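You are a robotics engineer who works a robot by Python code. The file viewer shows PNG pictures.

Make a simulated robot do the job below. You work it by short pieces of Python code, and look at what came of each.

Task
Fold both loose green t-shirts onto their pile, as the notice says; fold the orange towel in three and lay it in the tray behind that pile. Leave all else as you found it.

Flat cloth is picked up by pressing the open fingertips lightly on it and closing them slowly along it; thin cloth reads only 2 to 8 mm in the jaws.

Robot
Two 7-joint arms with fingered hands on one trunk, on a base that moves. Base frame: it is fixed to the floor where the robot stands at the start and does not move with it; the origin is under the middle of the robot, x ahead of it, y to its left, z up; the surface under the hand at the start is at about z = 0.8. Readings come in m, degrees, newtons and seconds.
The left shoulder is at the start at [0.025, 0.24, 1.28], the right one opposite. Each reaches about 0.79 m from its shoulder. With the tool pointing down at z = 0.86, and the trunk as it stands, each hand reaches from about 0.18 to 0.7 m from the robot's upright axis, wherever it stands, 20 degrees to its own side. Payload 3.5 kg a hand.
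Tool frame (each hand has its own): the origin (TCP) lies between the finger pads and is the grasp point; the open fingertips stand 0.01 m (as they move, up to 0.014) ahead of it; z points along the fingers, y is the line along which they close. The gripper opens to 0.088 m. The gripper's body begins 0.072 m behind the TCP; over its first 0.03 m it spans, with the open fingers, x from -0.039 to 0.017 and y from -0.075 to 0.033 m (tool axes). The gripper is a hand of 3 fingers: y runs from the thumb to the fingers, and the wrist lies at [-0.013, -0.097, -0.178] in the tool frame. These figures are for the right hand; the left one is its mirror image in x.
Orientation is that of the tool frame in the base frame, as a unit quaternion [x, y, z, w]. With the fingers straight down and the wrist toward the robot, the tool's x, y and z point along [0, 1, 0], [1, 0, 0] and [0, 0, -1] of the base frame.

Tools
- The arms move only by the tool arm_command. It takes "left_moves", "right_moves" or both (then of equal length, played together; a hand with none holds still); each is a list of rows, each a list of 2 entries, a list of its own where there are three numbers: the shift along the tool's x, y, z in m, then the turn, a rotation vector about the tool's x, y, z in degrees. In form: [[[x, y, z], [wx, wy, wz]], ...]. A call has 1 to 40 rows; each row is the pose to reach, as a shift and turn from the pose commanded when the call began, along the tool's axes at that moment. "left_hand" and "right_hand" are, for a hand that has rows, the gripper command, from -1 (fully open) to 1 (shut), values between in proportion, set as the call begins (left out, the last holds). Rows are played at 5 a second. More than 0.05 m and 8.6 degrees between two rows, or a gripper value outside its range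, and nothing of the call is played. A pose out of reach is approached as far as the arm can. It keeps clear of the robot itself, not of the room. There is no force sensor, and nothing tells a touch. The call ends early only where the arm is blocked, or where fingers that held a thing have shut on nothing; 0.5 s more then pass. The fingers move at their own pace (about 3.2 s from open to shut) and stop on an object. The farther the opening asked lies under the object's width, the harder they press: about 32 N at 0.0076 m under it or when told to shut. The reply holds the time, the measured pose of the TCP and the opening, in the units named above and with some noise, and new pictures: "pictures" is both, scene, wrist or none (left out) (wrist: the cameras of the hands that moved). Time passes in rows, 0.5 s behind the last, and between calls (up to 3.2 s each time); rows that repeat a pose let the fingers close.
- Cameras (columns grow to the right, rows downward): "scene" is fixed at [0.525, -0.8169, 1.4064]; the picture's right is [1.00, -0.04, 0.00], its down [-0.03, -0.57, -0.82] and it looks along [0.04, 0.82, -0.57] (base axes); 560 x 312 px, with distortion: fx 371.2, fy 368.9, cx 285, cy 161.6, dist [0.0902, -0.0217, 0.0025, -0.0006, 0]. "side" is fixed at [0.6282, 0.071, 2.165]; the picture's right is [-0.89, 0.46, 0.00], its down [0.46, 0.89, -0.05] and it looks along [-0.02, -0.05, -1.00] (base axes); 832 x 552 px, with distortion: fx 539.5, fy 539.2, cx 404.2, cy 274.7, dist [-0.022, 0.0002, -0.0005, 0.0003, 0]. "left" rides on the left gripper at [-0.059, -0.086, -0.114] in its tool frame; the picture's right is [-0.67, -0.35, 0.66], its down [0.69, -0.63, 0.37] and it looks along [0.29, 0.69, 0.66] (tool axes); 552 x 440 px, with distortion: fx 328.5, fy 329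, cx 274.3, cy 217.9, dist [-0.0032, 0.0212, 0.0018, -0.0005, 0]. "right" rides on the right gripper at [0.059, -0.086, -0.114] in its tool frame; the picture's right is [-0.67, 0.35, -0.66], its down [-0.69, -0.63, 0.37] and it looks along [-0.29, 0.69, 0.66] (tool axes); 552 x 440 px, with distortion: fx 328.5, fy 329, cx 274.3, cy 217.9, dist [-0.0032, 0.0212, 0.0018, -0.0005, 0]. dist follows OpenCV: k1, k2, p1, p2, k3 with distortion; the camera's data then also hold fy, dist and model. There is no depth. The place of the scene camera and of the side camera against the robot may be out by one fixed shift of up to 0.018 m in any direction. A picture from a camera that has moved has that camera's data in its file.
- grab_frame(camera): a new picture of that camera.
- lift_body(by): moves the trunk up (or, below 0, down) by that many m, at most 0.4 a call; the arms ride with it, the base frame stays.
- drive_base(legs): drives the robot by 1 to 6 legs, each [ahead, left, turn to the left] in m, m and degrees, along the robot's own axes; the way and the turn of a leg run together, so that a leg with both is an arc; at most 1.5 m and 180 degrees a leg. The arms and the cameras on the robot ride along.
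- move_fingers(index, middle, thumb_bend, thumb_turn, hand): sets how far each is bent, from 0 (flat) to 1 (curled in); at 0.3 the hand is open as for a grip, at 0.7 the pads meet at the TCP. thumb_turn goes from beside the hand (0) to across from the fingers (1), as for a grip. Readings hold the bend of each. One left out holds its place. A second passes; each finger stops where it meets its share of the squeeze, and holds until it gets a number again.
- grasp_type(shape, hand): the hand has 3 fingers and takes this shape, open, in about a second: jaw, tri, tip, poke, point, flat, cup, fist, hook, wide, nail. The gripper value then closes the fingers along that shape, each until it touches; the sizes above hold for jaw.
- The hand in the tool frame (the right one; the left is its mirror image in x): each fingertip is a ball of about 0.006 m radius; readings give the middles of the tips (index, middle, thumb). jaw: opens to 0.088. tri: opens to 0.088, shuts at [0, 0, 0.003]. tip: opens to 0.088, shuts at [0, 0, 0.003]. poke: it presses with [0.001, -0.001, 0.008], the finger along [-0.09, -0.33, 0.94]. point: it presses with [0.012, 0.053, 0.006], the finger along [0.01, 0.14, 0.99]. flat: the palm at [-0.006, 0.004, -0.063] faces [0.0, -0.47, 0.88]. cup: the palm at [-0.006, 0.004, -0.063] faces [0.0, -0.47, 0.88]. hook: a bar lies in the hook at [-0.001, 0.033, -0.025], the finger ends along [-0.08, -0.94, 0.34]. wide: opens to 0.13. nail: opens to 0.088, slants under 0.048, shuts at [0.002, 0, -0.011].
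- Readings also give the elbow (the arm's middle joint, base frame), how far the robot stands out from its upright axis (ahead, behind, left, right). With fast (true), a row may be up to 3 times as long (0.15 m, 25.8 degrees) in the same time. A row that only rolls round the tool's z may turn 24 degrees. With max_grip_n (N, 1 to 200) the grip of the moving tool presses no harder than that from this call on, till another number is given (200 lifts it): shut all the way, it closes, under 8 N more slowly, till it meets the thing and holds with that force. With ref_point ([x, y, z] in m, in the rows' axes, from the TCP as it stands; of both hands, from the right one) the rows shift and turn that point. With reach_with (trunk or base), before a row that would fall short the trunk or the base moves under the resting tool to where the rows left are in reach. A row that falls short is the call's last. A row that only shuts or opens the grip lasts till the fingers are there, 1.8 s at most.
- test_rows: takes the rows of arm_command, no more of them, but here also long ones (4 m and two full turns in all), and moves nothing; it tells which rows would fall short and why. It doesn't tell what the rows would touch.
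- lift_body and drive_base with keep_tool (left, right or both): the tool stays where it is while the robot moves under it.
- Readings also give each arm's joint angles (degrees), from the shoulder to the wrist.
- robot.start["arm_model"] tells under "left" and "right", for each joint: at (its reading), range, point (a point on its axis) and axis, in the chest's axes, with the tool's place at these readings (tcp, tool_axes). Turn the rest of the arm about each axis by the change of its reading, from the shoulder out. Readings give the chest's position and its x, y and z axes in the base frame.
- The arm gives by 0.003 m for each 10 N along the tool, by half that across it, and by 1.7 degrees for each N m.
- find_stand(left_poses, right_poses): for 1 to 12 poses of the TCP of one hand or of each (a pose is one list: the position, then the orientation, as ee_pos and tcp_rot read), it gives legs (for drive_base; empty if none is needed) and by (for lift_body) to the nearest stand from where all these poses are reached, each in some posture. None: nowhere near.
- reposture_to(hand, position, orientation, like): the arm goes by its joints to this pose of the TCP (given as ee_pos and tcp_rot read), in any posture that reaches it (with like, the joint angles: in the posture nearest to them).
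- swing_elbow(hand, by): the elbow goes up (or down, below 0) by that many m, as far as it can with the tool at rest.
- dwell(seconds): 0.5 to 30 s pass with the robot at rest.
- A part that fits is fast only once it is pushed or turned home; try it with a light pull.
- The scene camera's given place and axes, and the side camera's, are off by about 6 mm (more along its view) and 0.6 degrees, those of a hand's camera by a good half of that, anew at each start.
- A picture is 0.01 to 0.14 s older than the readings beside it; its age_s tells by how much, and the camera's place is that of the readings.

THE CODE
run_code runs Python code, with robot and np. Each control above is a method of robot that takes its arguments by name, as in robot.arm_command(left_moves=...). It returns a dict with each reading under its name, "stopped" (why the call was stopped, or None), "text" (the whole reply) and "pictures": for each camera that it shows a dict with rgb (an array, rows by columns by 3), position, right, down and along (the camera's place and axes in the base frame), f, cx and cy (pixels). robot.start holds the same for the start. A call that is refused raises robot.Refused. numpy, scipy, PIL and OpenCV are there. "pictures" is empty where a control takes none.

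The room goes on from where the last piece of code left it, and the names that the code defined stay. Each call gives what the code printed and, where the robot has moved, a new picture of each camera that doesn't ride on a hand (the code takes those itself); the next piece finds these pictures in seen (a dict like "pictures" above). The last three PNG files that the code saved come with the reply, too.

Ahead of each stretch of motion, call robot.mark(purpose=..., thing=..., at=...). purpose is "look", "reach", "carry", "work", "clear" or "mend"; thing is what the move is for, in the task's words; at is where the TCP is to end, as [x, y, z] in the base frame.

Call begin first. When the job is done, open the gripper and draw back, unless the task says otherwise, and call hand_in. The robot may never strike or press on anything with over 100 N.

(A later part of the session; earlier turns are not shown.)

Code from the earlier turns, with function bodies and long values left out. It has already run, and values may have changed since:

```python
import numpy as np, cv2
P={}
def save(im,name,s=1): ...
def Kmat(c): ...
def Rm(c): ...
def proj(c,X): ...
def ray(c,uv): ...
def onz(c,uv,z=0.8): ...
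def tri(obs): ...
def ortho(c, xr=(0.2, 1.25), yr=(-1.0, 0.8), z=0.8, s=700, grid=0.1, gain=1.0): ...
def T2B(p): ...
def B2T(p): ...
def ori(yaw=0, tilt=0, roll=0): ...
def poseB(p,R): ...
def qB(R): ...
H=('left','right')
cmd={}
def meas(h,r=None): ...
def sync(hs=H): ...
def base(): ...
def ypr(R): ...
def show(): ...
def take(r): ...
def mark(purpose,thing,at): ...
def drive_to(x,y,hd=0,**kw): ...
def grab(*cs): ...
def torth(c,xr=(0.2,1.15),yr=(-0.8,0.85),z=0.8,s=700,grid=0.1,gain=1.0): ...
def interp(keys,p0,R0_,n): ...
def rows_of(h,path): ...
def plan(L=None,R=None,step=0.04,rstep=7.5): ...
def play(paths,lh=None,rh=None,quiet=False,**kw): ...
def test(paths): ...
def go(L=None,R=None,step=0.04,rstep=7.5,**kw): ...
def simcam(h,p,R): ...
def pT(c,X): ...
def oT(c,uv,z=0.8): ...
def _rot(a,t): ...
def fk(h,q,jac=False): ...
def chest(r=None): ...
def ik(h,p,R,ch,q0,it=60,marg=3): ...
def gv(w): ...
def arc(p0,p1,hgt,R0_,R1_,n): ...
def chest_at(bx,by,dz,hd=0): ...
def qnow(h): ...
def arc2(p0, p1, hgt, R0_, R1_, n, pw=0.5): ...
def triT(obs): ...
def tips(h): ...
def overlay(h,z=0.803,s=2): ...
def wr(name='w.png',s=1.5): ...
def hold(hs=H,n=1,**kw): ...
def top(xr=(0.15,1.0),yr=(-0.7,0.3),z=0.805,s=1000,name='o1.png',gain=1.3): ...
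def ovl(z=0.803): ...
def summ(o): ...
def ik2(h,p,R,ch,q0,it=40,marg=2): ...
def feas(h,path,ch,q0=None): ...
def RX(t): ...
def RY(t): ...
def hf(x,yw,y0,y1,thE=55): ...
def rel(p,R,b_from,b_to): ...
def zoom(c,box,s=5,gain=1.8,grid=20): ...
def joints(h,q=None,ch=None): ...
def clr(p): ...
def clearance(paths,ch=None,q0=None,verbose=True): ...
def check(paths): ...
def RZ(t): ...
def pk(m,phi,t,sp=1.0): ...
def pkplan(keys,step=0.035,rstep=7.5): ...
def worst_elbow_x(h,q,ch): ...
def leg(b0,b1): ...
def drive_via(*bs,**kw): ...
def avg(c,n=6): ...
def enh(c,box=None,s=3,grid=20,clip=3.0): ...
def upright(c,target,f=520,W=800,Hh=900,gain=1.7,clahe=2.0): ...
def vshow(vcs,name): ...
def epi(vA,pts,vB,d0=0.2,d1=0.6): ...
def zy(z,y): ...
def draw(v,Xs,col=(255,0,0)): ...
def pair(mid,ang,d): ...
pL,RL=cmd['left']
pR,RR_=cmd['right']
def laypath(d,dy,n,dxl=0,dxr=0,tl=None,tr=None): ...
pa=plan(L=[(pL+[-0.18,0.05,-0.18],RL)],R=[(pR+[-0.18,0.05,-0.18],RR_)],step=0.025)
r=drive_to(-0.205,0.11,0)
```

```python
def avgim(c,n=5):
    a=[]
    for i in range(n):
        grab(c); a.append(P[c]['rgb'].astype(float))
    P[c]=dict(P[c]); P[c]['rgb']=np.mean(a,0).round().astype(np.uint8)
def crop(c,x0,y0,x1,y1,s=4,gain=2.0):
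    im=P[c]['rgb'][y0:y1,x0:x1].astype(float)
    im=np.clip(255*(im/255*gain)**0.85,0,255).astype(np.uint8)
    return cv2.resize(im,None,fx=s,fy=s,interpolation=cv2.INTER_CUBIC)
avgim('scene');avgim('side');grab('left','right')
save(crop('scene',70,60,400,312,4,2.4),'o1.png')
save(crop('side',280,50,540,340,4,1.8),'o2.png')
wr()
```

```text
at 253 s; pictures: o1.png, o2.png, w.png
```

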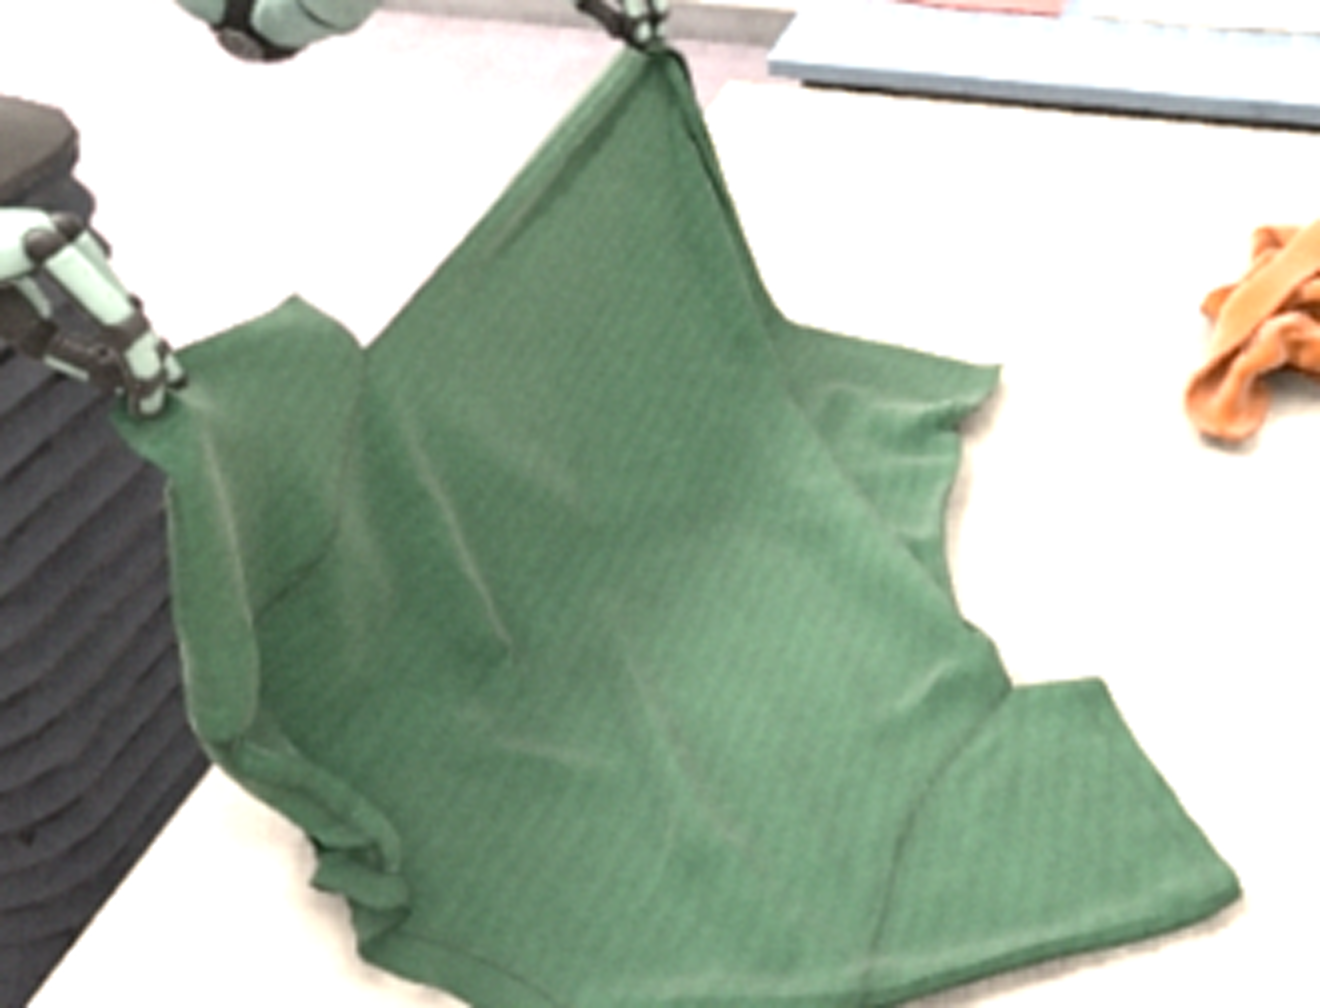

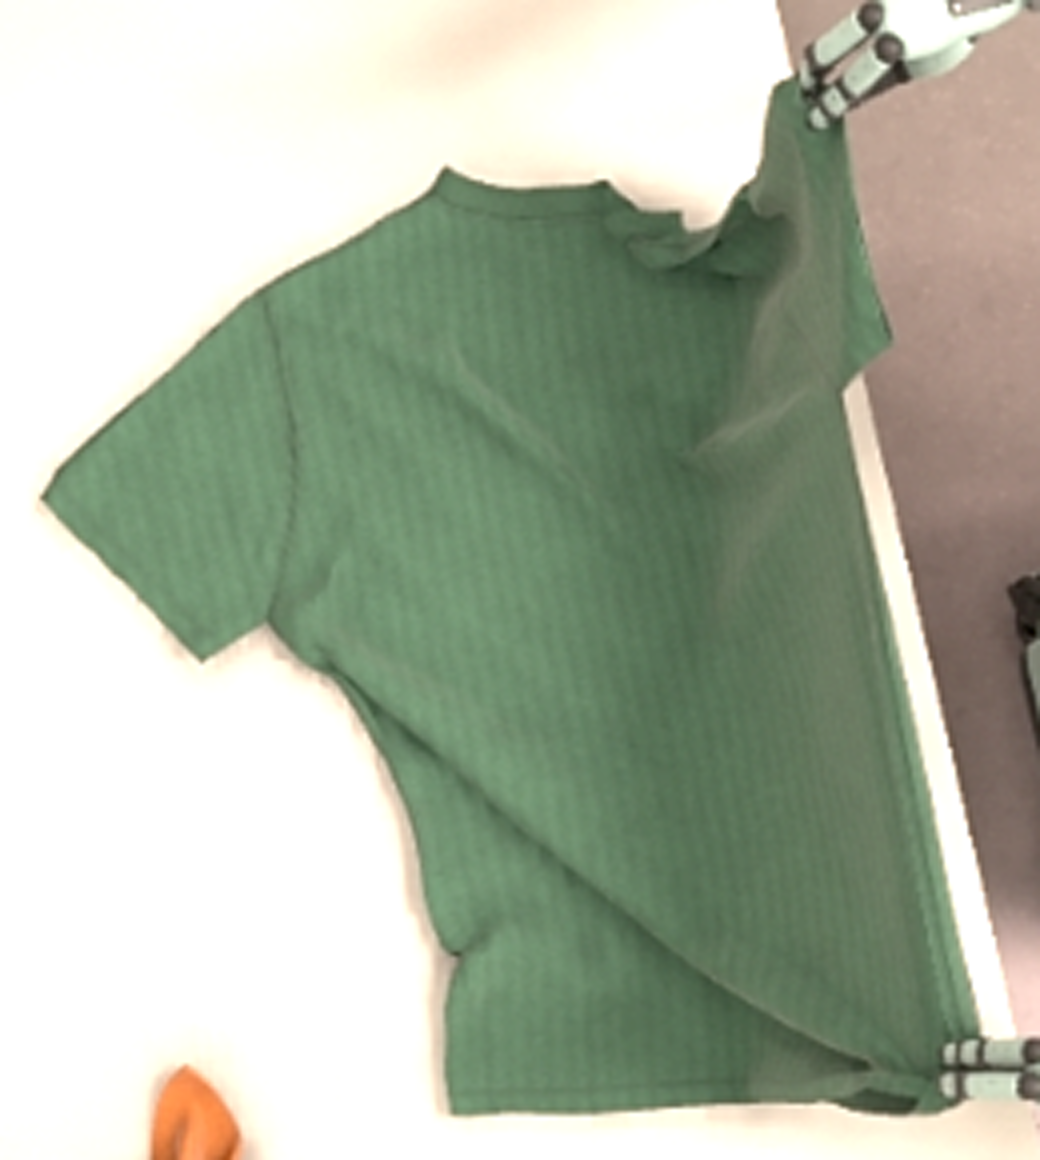

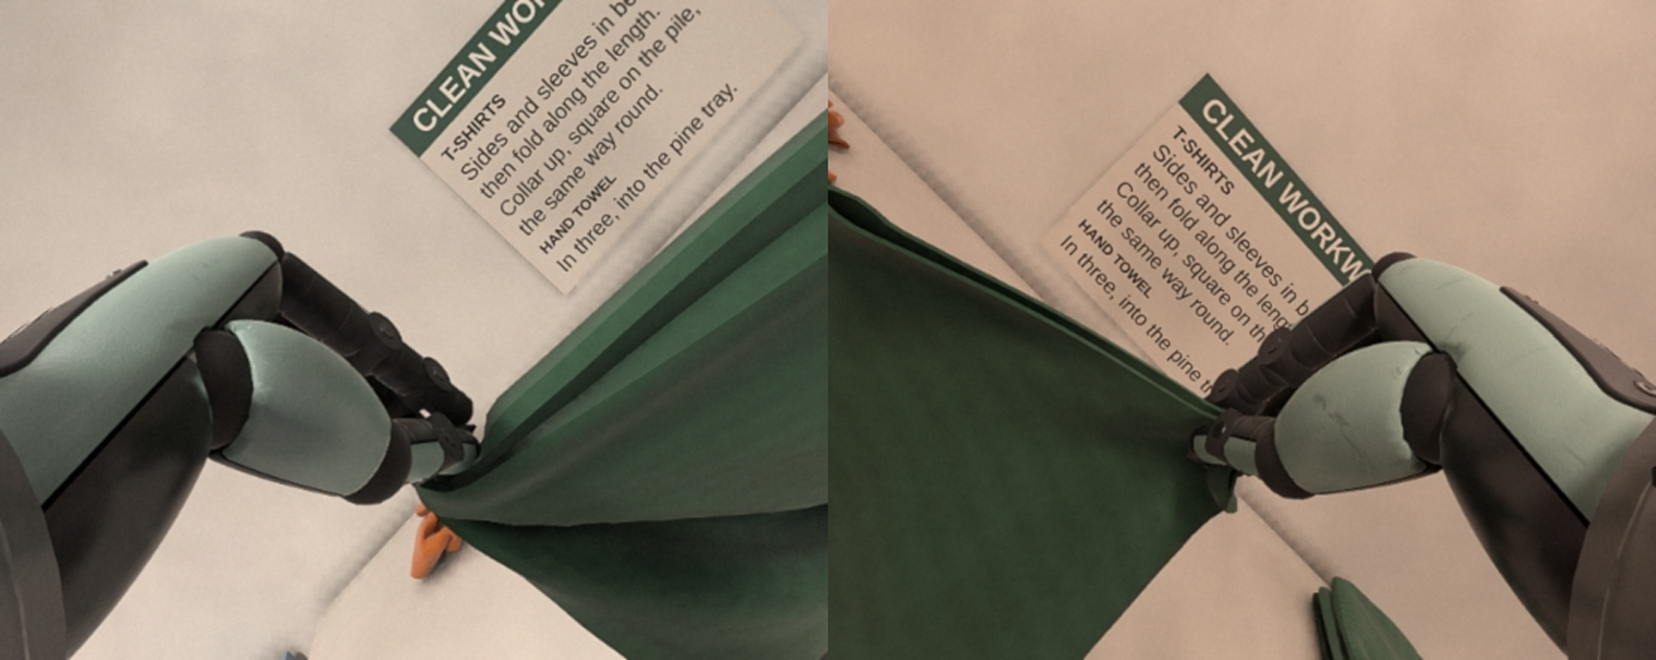

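```python
mark('work','green t-shirt (second)',(0.20,-0.085,0.92))
pa=plan(L=[((0.325,0.325,0.975),RL),((0.27,0.34,0.90),RL)],R=[((0.28,-0.115,1.015),ori(5,38)),((0.195,-0.085,0.92),ori(0,38))],step=0.025)
if check(pa): play(pa)
top(xr=(0.0,1.05),yr=(-0.7,0.6),z=0.805,s=800)
avgim('scene');save(crop('scene',40,60,400,312,3.5,2.2),'o2.png')
```

```text
clear left {'elbow': 0.317, 'fore': 0.248, 'wrist': 0.201, 'cam': 0.178} ikerr 0.0
 clear right {'elbow': 0.374, 'fore': 0.304, 'wrist': 0.28, 'cam': 0.242} ikerr 0.0
t 256.6 stopped None base [-0.203  0.118  0.366] chest [-0.211  0.115  1.21 ]
  left [0.2695 0.34   0.9007] err [-0.0005  0.      0.0007] ypr [-15.2  39.6   0.2] w 0.0 elb [-0.18  0.48  0.94] q [-3, 26, -10, 118, 24, -32, 18]
  right [ 0.1959 -0.0852  0.9201] err [ 0.0009 -0.0002  0.0001] ypr [ 0.1 37.8 -0.2] w 0.0 elb [-0.23 -0.24  0.94] q [-12, 25, -23, 135, -14, -54, 58]
at 257 s; pictures: scene, side, o1.png, o2.png
```

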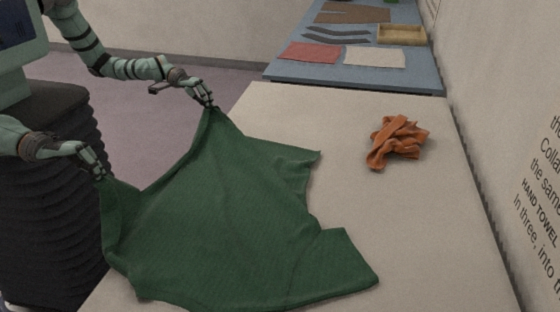

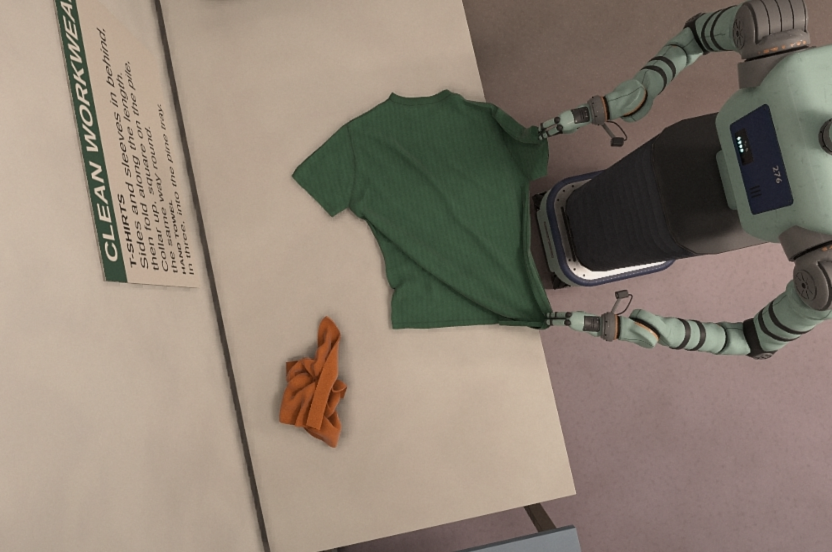

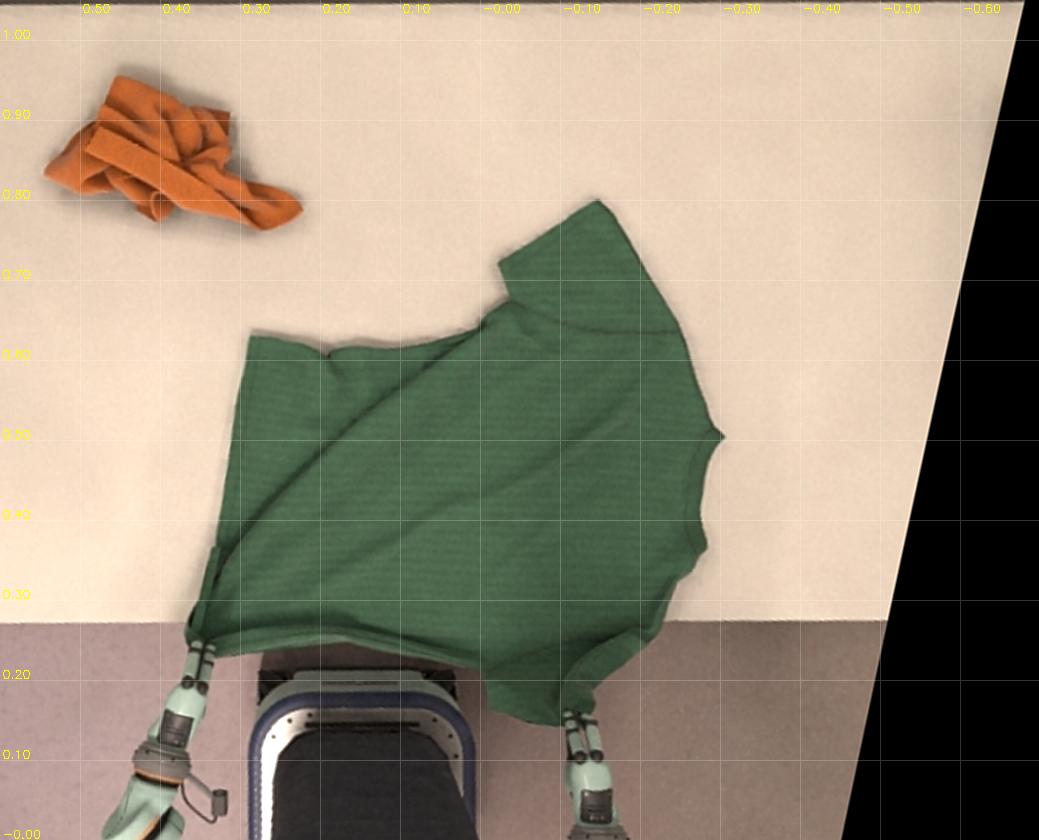

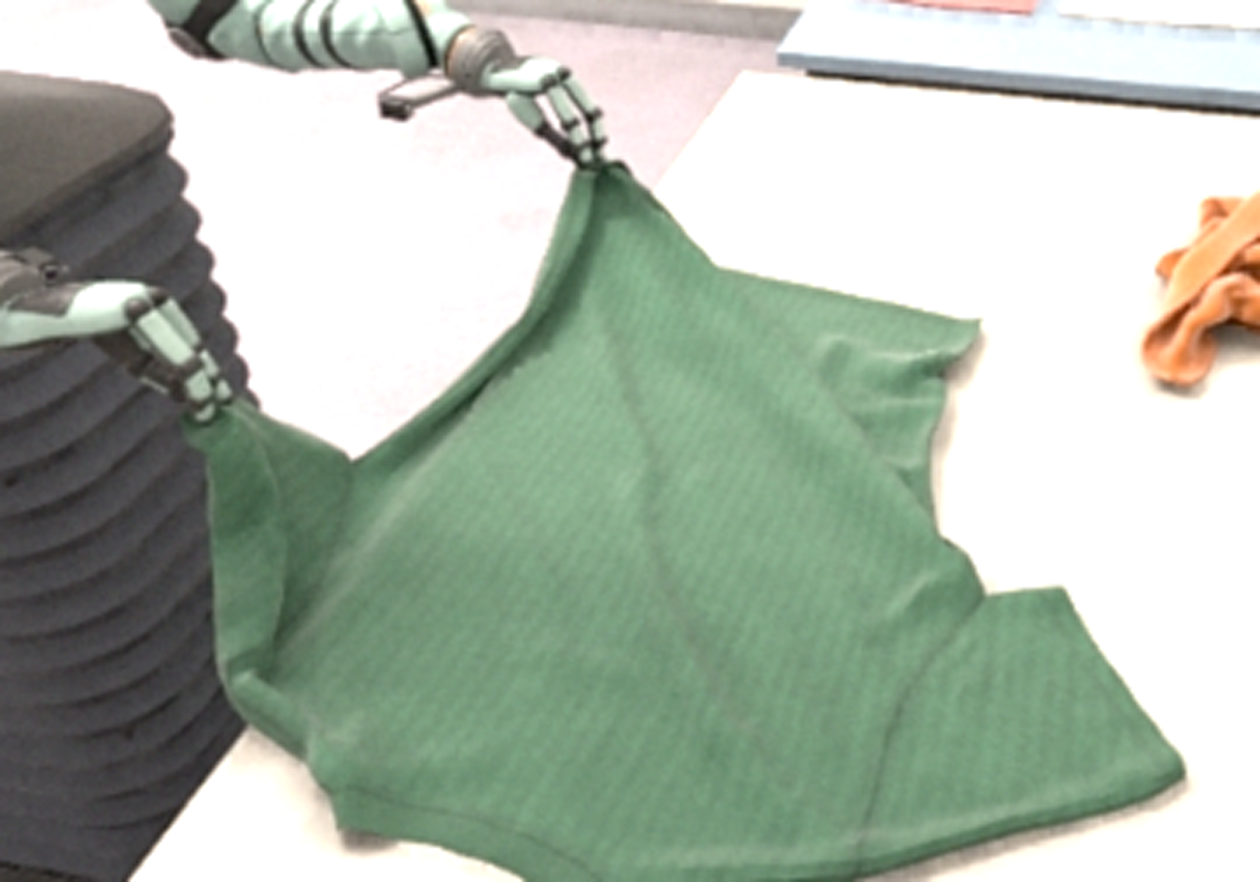

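```python
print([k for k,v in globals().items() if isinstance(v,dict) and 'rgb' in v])
L1=((0.285,0.335,0.885),ori(-10,-25)); R1=((0.25,-0.11,0.955),ori(0,-10))
ch=chest()
qq={}
for h,k in zip(H,(L1,R1)):
    o=feas(h,interp([k],*cmd[h],[8]),ch,q0=qnow(h)); print(h,summ(o)); qq[h]=o[-1][1]
for bx in(-0.08,-0.05,-0.02,0.01):
    ch=chest_at(bx,0.118,-0.07); d=bx+0.203
    print(bx)
    o=feas('left',[L1]*3+interp([((0.33,0.335,0.84),ori(0,-55))],np.array(L1[0]),L1[1],[5]),ch,q0=qq['left']);print('  L',summ(o),o[-1][1].round())
    o=feas('right',interp([((0.48,-0.125,0.84),ori(0,-55))],np.array(R1[0])+[d,0,0],R1[1],[7]),ch,q0=qq['right']);print('  R',summ(o),o[-1][1].round())
print([ (j['range']) for j in robot.start['arm_model']['left']['joints']] if 'joints' in robot.start['arm_model']['left'] else robot.start['arm_model']['left'].keys())
```

```text
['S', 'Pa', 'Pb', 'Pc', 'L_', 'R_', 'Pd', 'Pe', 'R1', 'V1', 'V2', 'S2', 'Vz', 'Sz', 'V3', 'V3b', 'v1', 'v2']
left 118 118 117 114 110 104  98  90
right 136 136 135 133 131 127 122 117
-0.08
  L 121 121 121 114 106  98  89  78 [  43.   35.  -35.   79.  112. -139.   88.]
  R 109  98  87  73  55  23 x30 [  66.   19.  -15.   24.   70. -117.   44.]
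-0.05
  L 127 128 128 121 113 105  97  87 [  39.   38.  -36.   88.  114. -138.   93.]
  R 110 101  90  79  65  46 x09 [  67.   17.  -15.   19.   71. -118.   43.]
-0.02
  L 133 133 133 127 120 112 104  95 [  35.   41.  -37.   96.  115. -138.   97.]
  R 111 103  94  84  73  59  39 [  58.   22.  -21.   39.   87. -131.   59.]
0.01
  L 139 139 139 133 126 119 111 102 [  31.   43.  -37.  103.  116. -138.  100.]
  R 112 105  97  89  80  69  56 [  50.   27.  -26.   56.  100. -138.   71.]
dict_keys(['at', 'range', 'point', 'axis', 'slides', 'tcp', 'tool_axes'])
at 257 s; pictures: none, as the robot has not moved
```

```python
mark('work','green t-shirt (second)',(0.48,-0.125,0.845))
L1=((0.285,0.338,0.885),ori(-10,-25)); R1=((0.225,-0.11,0.945),ori(0,-10))
pa=plan(L=[L1],R=[R1])
ok=check(pa) and play(pa)
if ok:
    r=drive_to(0.0,0.118,0,keep_tool='left'); print(r['stopped']); show()
    pa=plan(L=[((0.325,0.338,0.848),ori(0,-55))],R=[((0.475,-0.125,0.848),ori(0,-55))],step=0.02,rstep=6)
    if check(pa): play(pa)
top(xr=(0.0,1.05),yr=(-0.7,0.6),z=0.805,s=800)
avgim('scene');save(crop('scene',40,60,400,312,3.5,2.2),'o2.png')
```

```text
clear left {'elbow': 0.274, 'fore': 0.227, 'wrist': 0.208, 'cam': 0.183} ikerr 0.0
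 clear right {'elbow': 0.299, 'fore': 0.275, 'wrist': 0.285, 'cam': 0.247} ikerr 0.0
t 259.1 stopped None base [-0.203  0.118  0.366] chest [-0.209  0.115  1.211]
  left [0.2846 0.3383 0.8863] err [-0.0004  0.0003  0.0013] ypr [-10.3 -25.   -0. ] w 0.0 elb [0.02 0.46 0.99] q [36, 26, -15, 92, 78, -128, 61]
  right [ 0.2265 -0.1103  0.9446] err [ 0.0015 -0.0003 -0.0004] ypr [  0. -10.  -0.] w 0.0 elb [-0.04 -0.18  0.94] q [23, 13, 0, 123, 72, -149, 74]
None
t 264.0 stopped None base [-0.002  0.118 -0.034] chest [-0.01   0.116  1.211]
  left [0.2807 0.3396 0.886 ] err [0. 0. 0.] ypr [ -9.8 -25.1  -0.2] w 0.0 elb [0.08 0.53 0.97] q [8, 38, -18, 138, 91, -142, 89]
  right [ 0.4259 -0.1112  0.9452] err [0. 0. 0.] ypr [ -0.1 -10.   -0. ] w 0.0 elb [ 0.16 -0.18  0.94] q [23, 13, 0, 123, 72, -149, 74]
 clear left {'elbow': 0.19, 'fore': 0.179, 'wrist': 0.178, 'cam': 0.158} ikerr 0.0
 clear right {'elbow': 0.134, 'fore': 0.154, 'wrist': 0.178, 'cam': 0.158} ikerr 0.0
t 266.4 stopped None base [-0.002  0.118 -0.034] chest [-0.009  0.116  1.211]
  left [0.3246 0.3379 0.8488] err [-0.0004 -0.0001  0.0008] ypr [ -0.  -54.9   0. ] w 0.0 elb [0.19 0.53 1.02] q [32, 44, -37, 102, 118, -139, 100]
  right [ 0.4751 -0.1246  0.8475] err [ 0.0001  0.0004 -0.0005] ypr [ -0.1 -54.9  -0.1] w 0.0 elb [ 0.28 -0.2   1.04] q [51, 24, -20, 54, 96, -142, 71]
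at 268 s; pictures: scene, side, o1.png, o2.png
```

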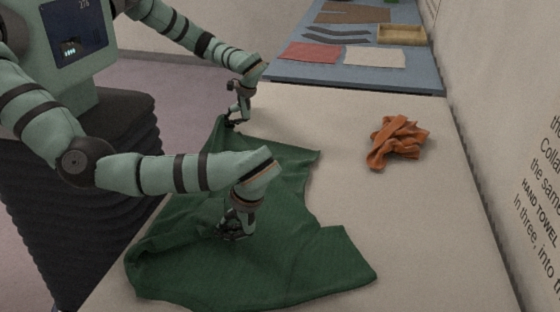

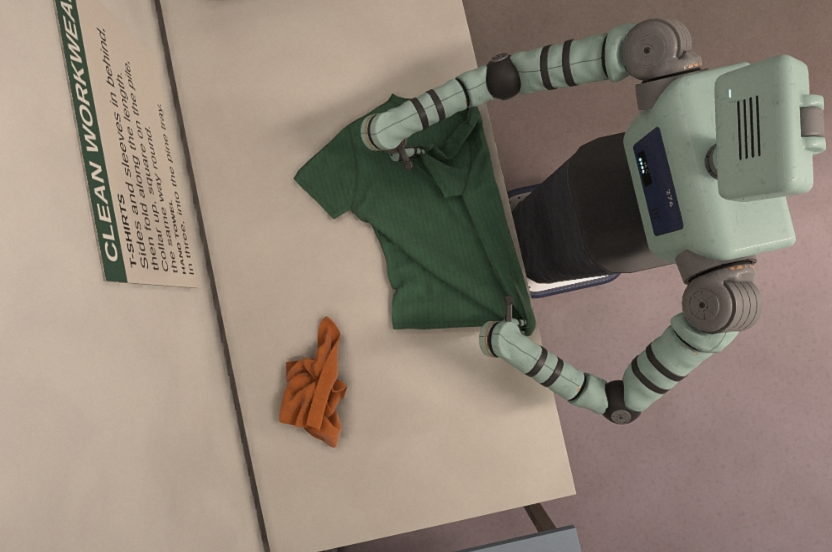

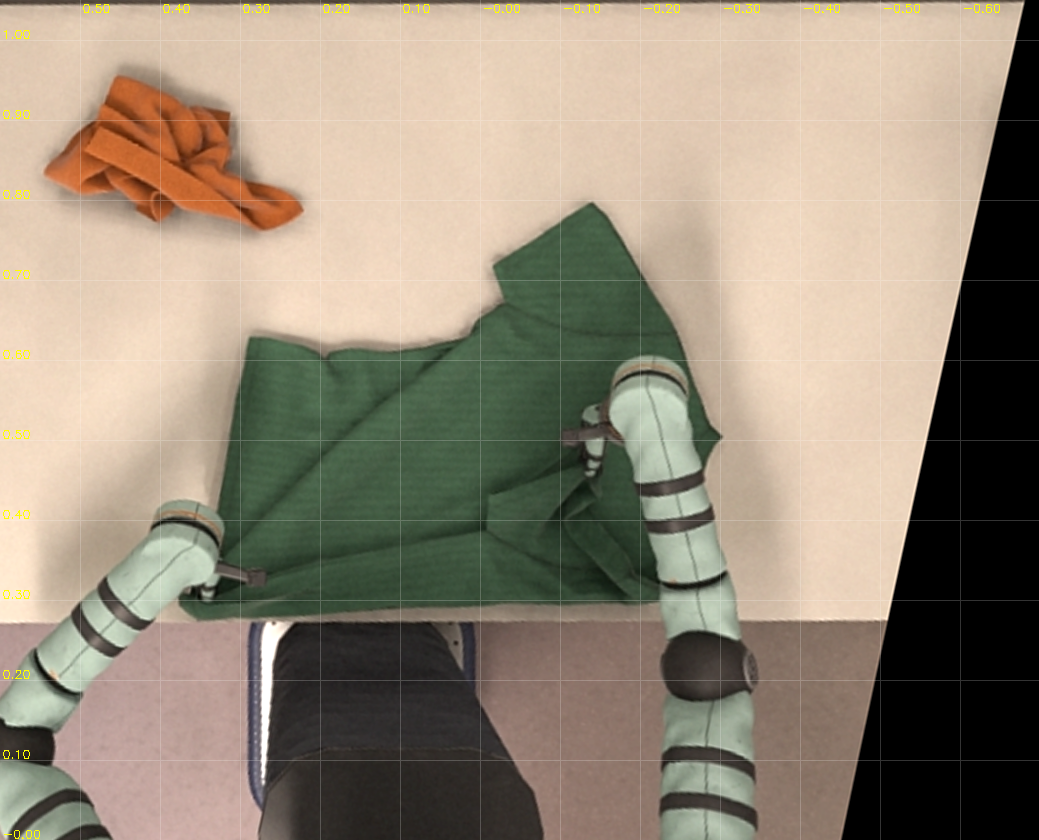

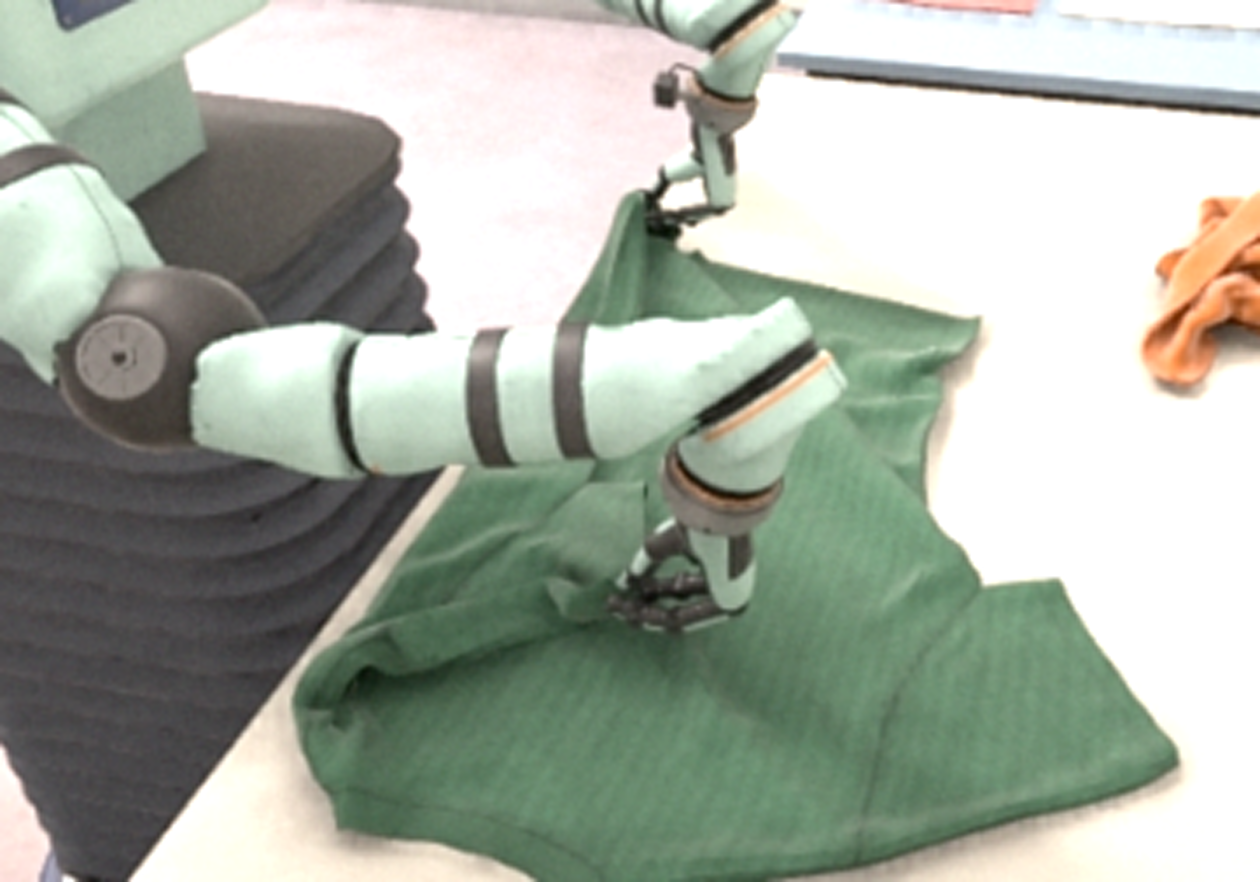

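```python
avgim('left',3);avgim('right',3)
v2=upright(P['left'],(0.31,0.34,0.83),f=900,W=800,Hh=700)
v1=upright(P['right'],(0.42,-0.14,0.83),f=600,W=800,Hh=700)
save(np.hstack([v2['rgb'],v1['rgb']]),'o1.png')
avgim('side');save(np.hstack([crop('side',380,80,560,350,4,1.8)]),'o2.png')
wr()
```

```text
at 268 s; pictures: o1.png, o2.png, w.png
```

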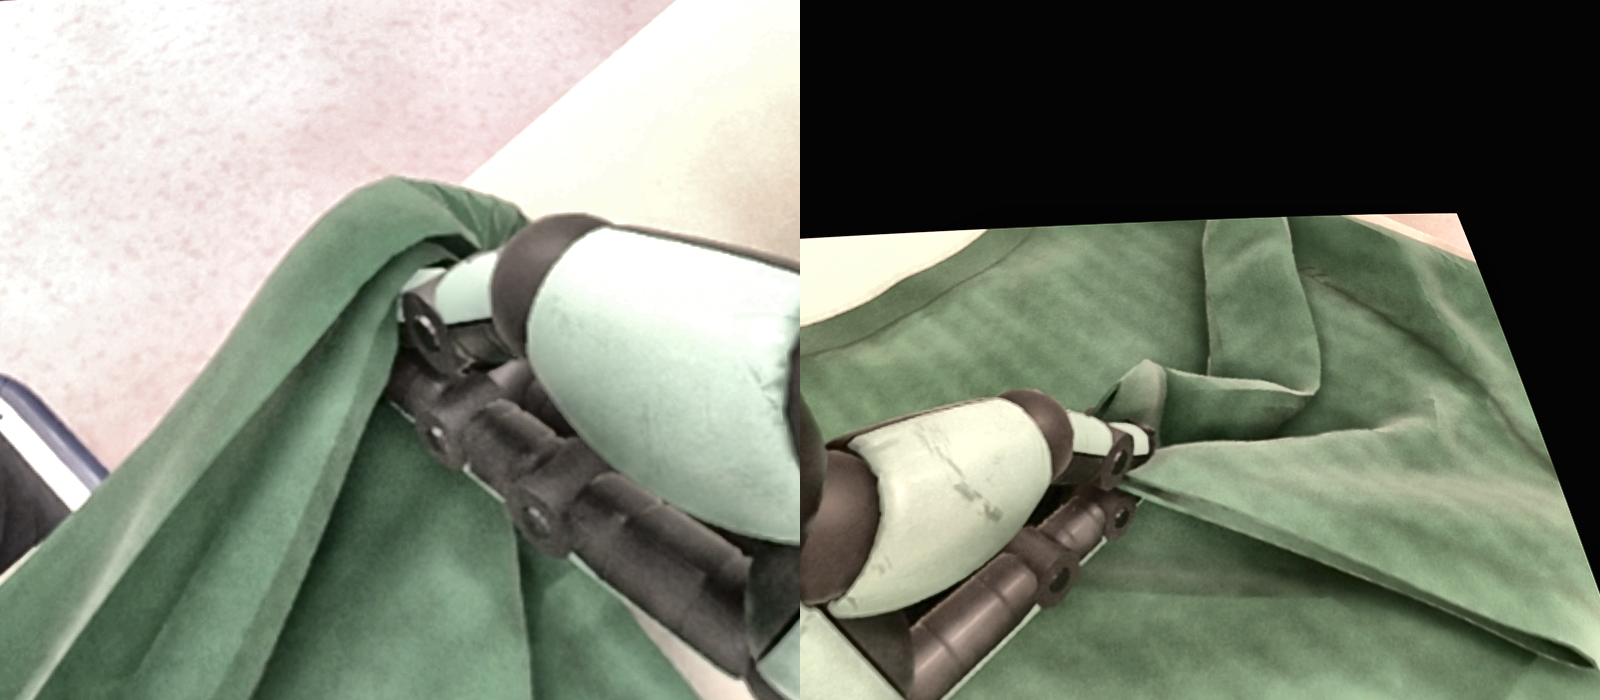

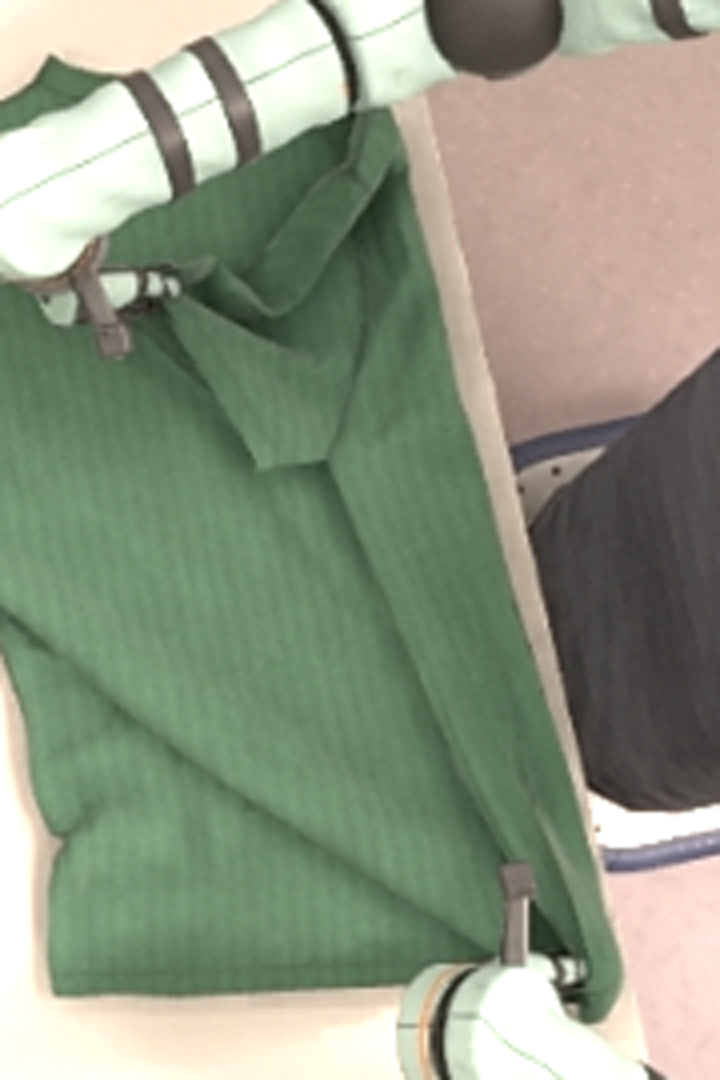

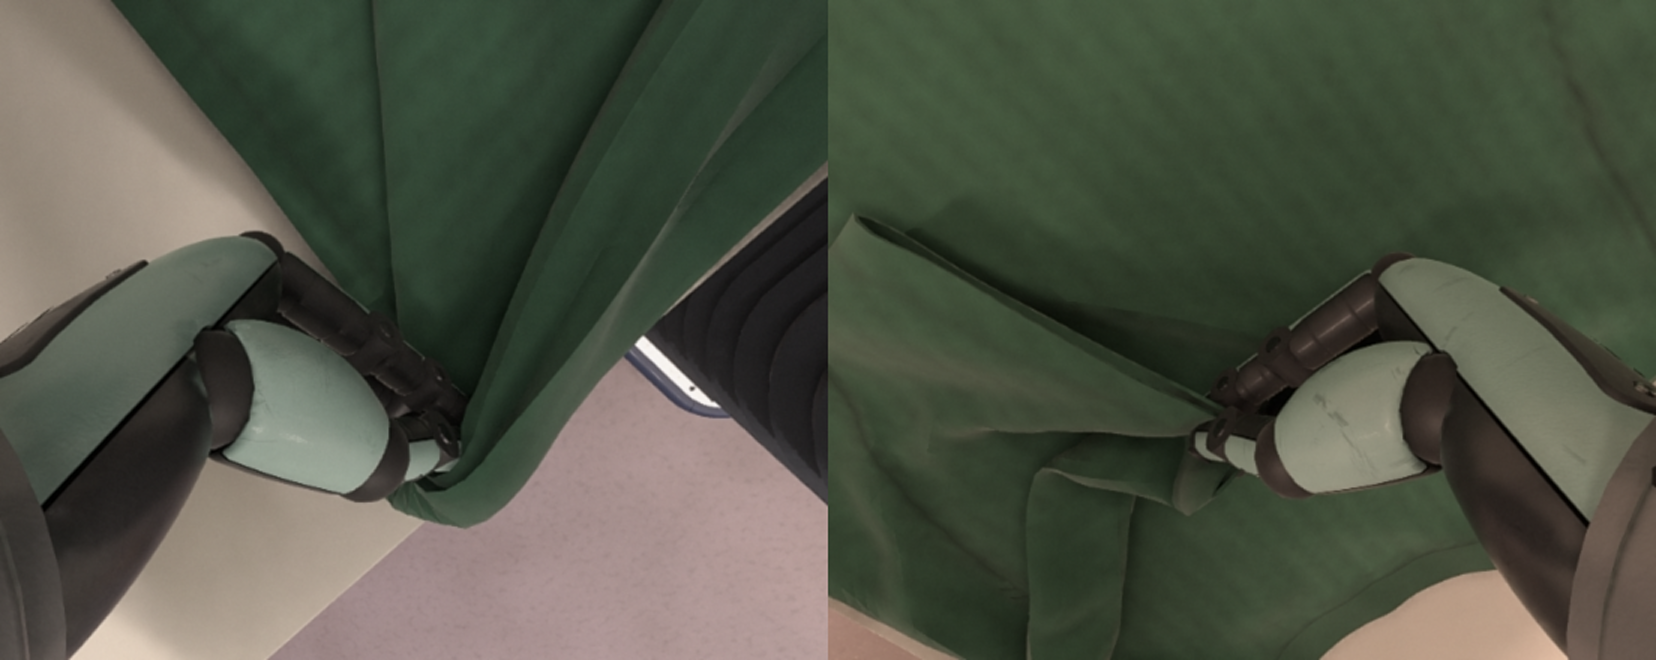

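```python
mark('work','green t-shirt (second)',(0.497,-0.118,0.84))
pa=plan(L=[((0.362,0.338,0.84),ori(0,-55))],R=[((0.497,-0.118,0.84),ori(0,-52))],step=0.015)
ok=check(pa) and play(pa,pictures='wrist')
wr()
top(xr=(0.15,0.9),yr=(-0.45,0.5),z=0.81,s=1100)
```

```text
clear left {'elbow': 0.182, 'fore': 0.174, 'wrist': 0.17, 'cam': 0.15} ikerr 0.0
 clear right {'elbow': 0.201, 'fore': 0.188, 'wrist': 0.174, 'cam': 0.152} ikerr 0.0
t 269.0 stopped None base [-0.002  0.118 -0.034] chest [-0.008  0.116  1.211]
  left [0.3619 0.3381 0.8403] err [-0.0001  0.0001  0.0003] ypr [ -0.1 -55.1  -0. ] w 0.0 elb [0.21 0.51 1.02] q [36, 40, -36, 92, 115, -139, 94]
  right [ 0.4972 -0.1183  0.8398] err [ 0.0002 -0.0003 -0.0002] ypr [ -0.2 -51.8  -0.2] w 0.0 elb [ 0.29 -0.18  1.05] q [54, 22, -21, 47, 87, -132, 62]
at 270 s; pictures: scene, side, w.png, o1.png
```

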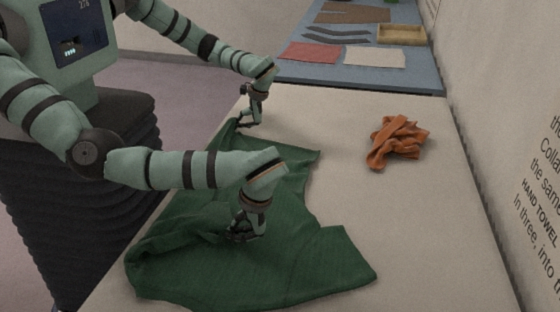

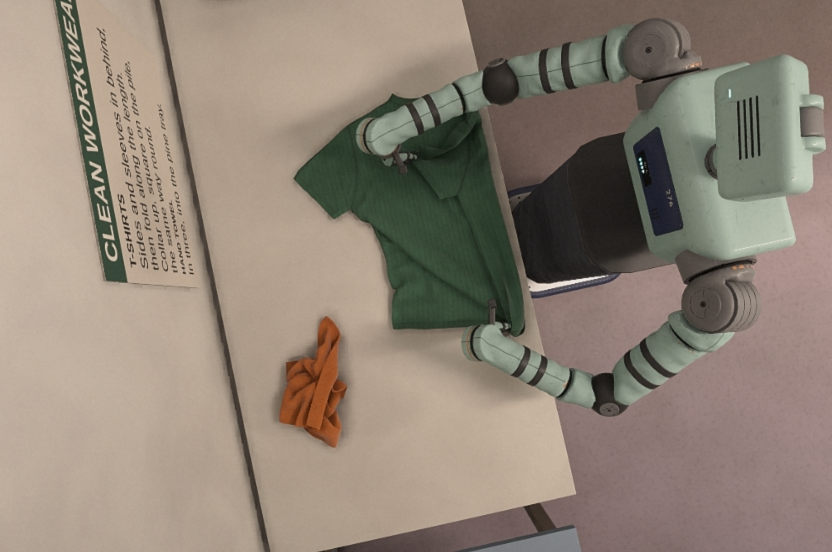

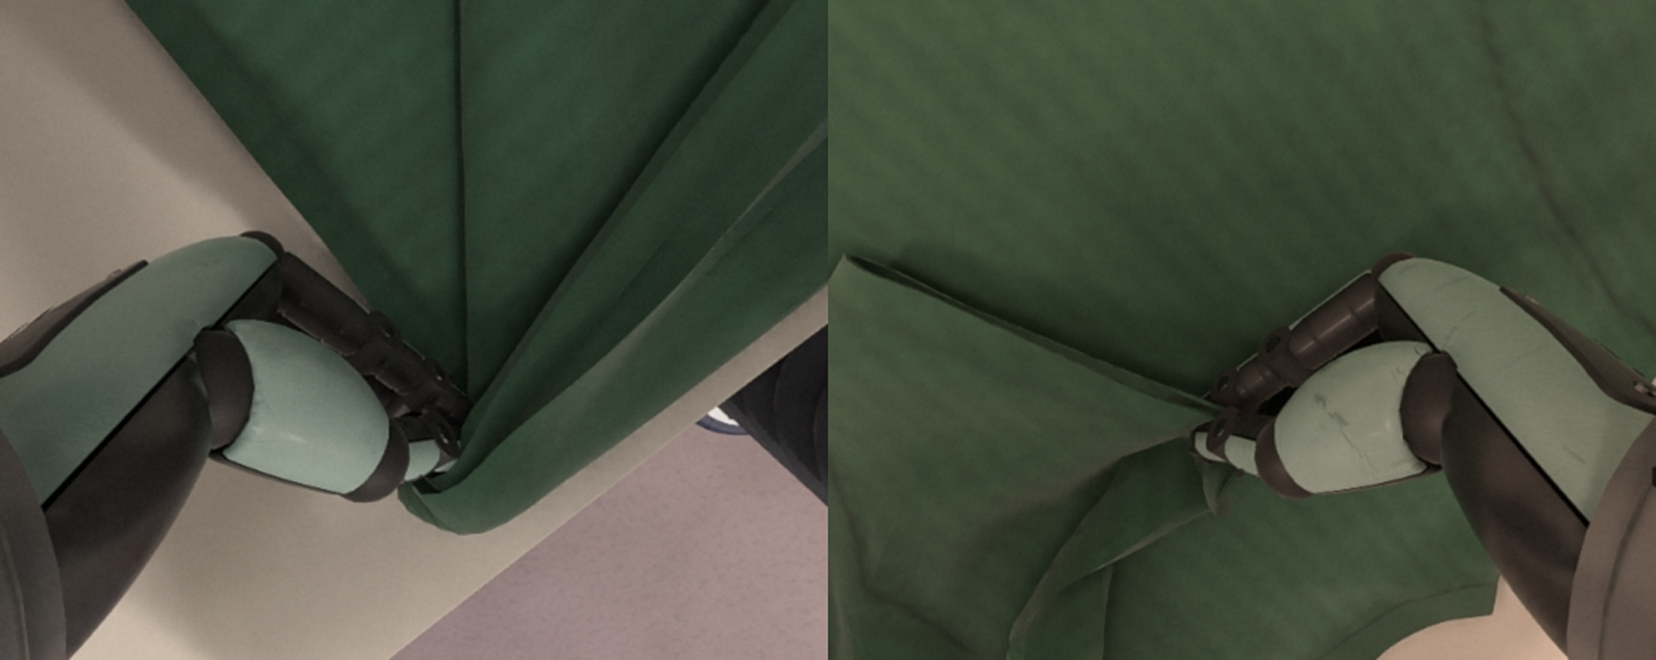

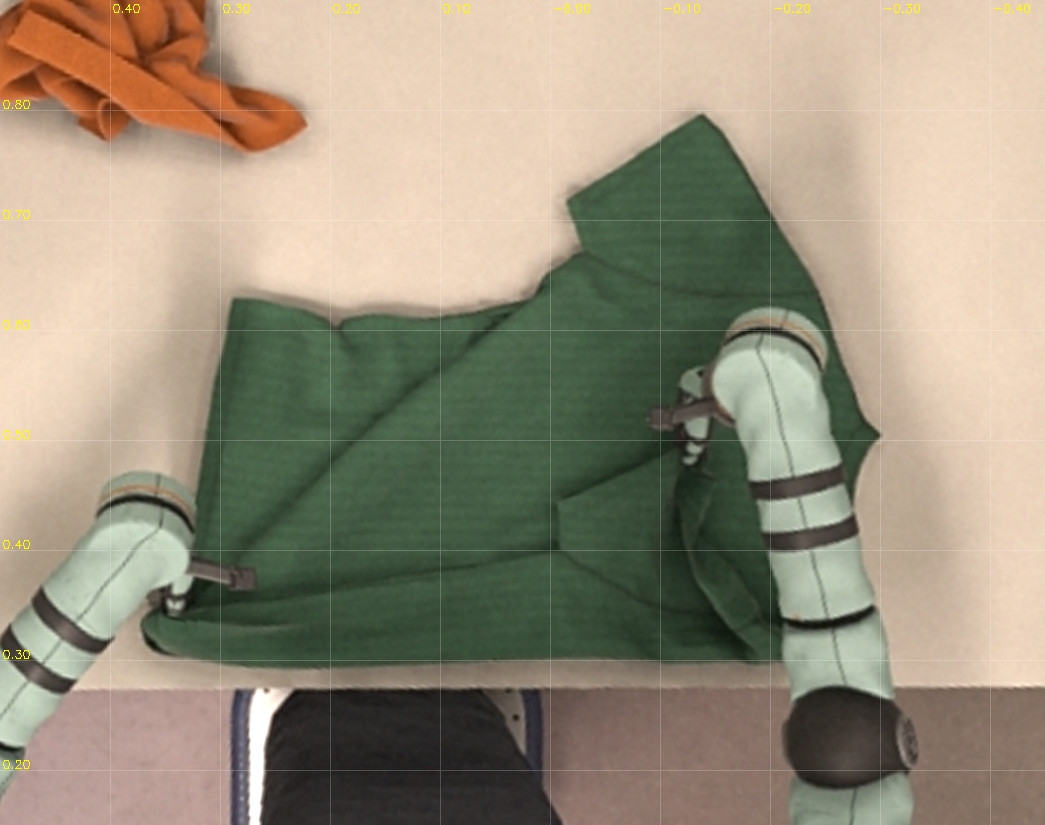

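```python
mark('clear','green t-shirt (second)',(0.58,-0.2,0.96))
hold(lh=gv(0.036),rh=gv(0.036),quiet=True)
pa=plan(L=[((0.392,0.338,0.852),ori(0,-52)),((0.44,0.345,0.91),ori(0,-35)),((0.51,0.37,0.96),ori(-10,-5))],
        R=[((0.525,-0.118,0.854),ori(0,-47)),((0.555,-0.14,0.91),ori(0,-28)),((0.60,-0.19,0.96),ori(10,0))],step=[0.015,0.035,0.04])
ok=check(pa) and play(pa,pictures='wrist')
wr()
top(xr=(0.15,0.9),yr=(-0.45,0.5),z=0.81,s=1100)
avgim('scene');save(crop('scene',90,90,400,312,4,2.2),'o2.png')
```

```text
clear left {'elbow': 0.175, 'fore': 0.178, 'wrist': 0.175, 'cam': 0.155} ikerr 0.0
 clear right {'elbow': 0.199, 'fore': 0.194, 'wrist': 0.181, 'cam': 0.158} ikerr 0.0
t 275.2 stopped None base [-0.002  0.118 -0.034] chest [-0.008  0.115  1.211]
  left [0.511  0.3693 0.9595] err [ 0.001  -0.0007 -0.0005] ypr [-9.9 -5.1  0.3] w 0.036 elb [0.21 0.51 1.01] q [33, 36, -10, 106, 73, -113, 55]
  right [ 0.5998 -0.191   0.9596] err [-0.0002 -0.001  -0.0004] ypr [ 9.8  0.  -0.3] w 0.0369 elb [ 0.24 -0.28  1.04] q [42, 38, -10, 84, 67, -92, 34]
at 275 s; pictures: scene, side, w.png, o1.png, o2.png
```

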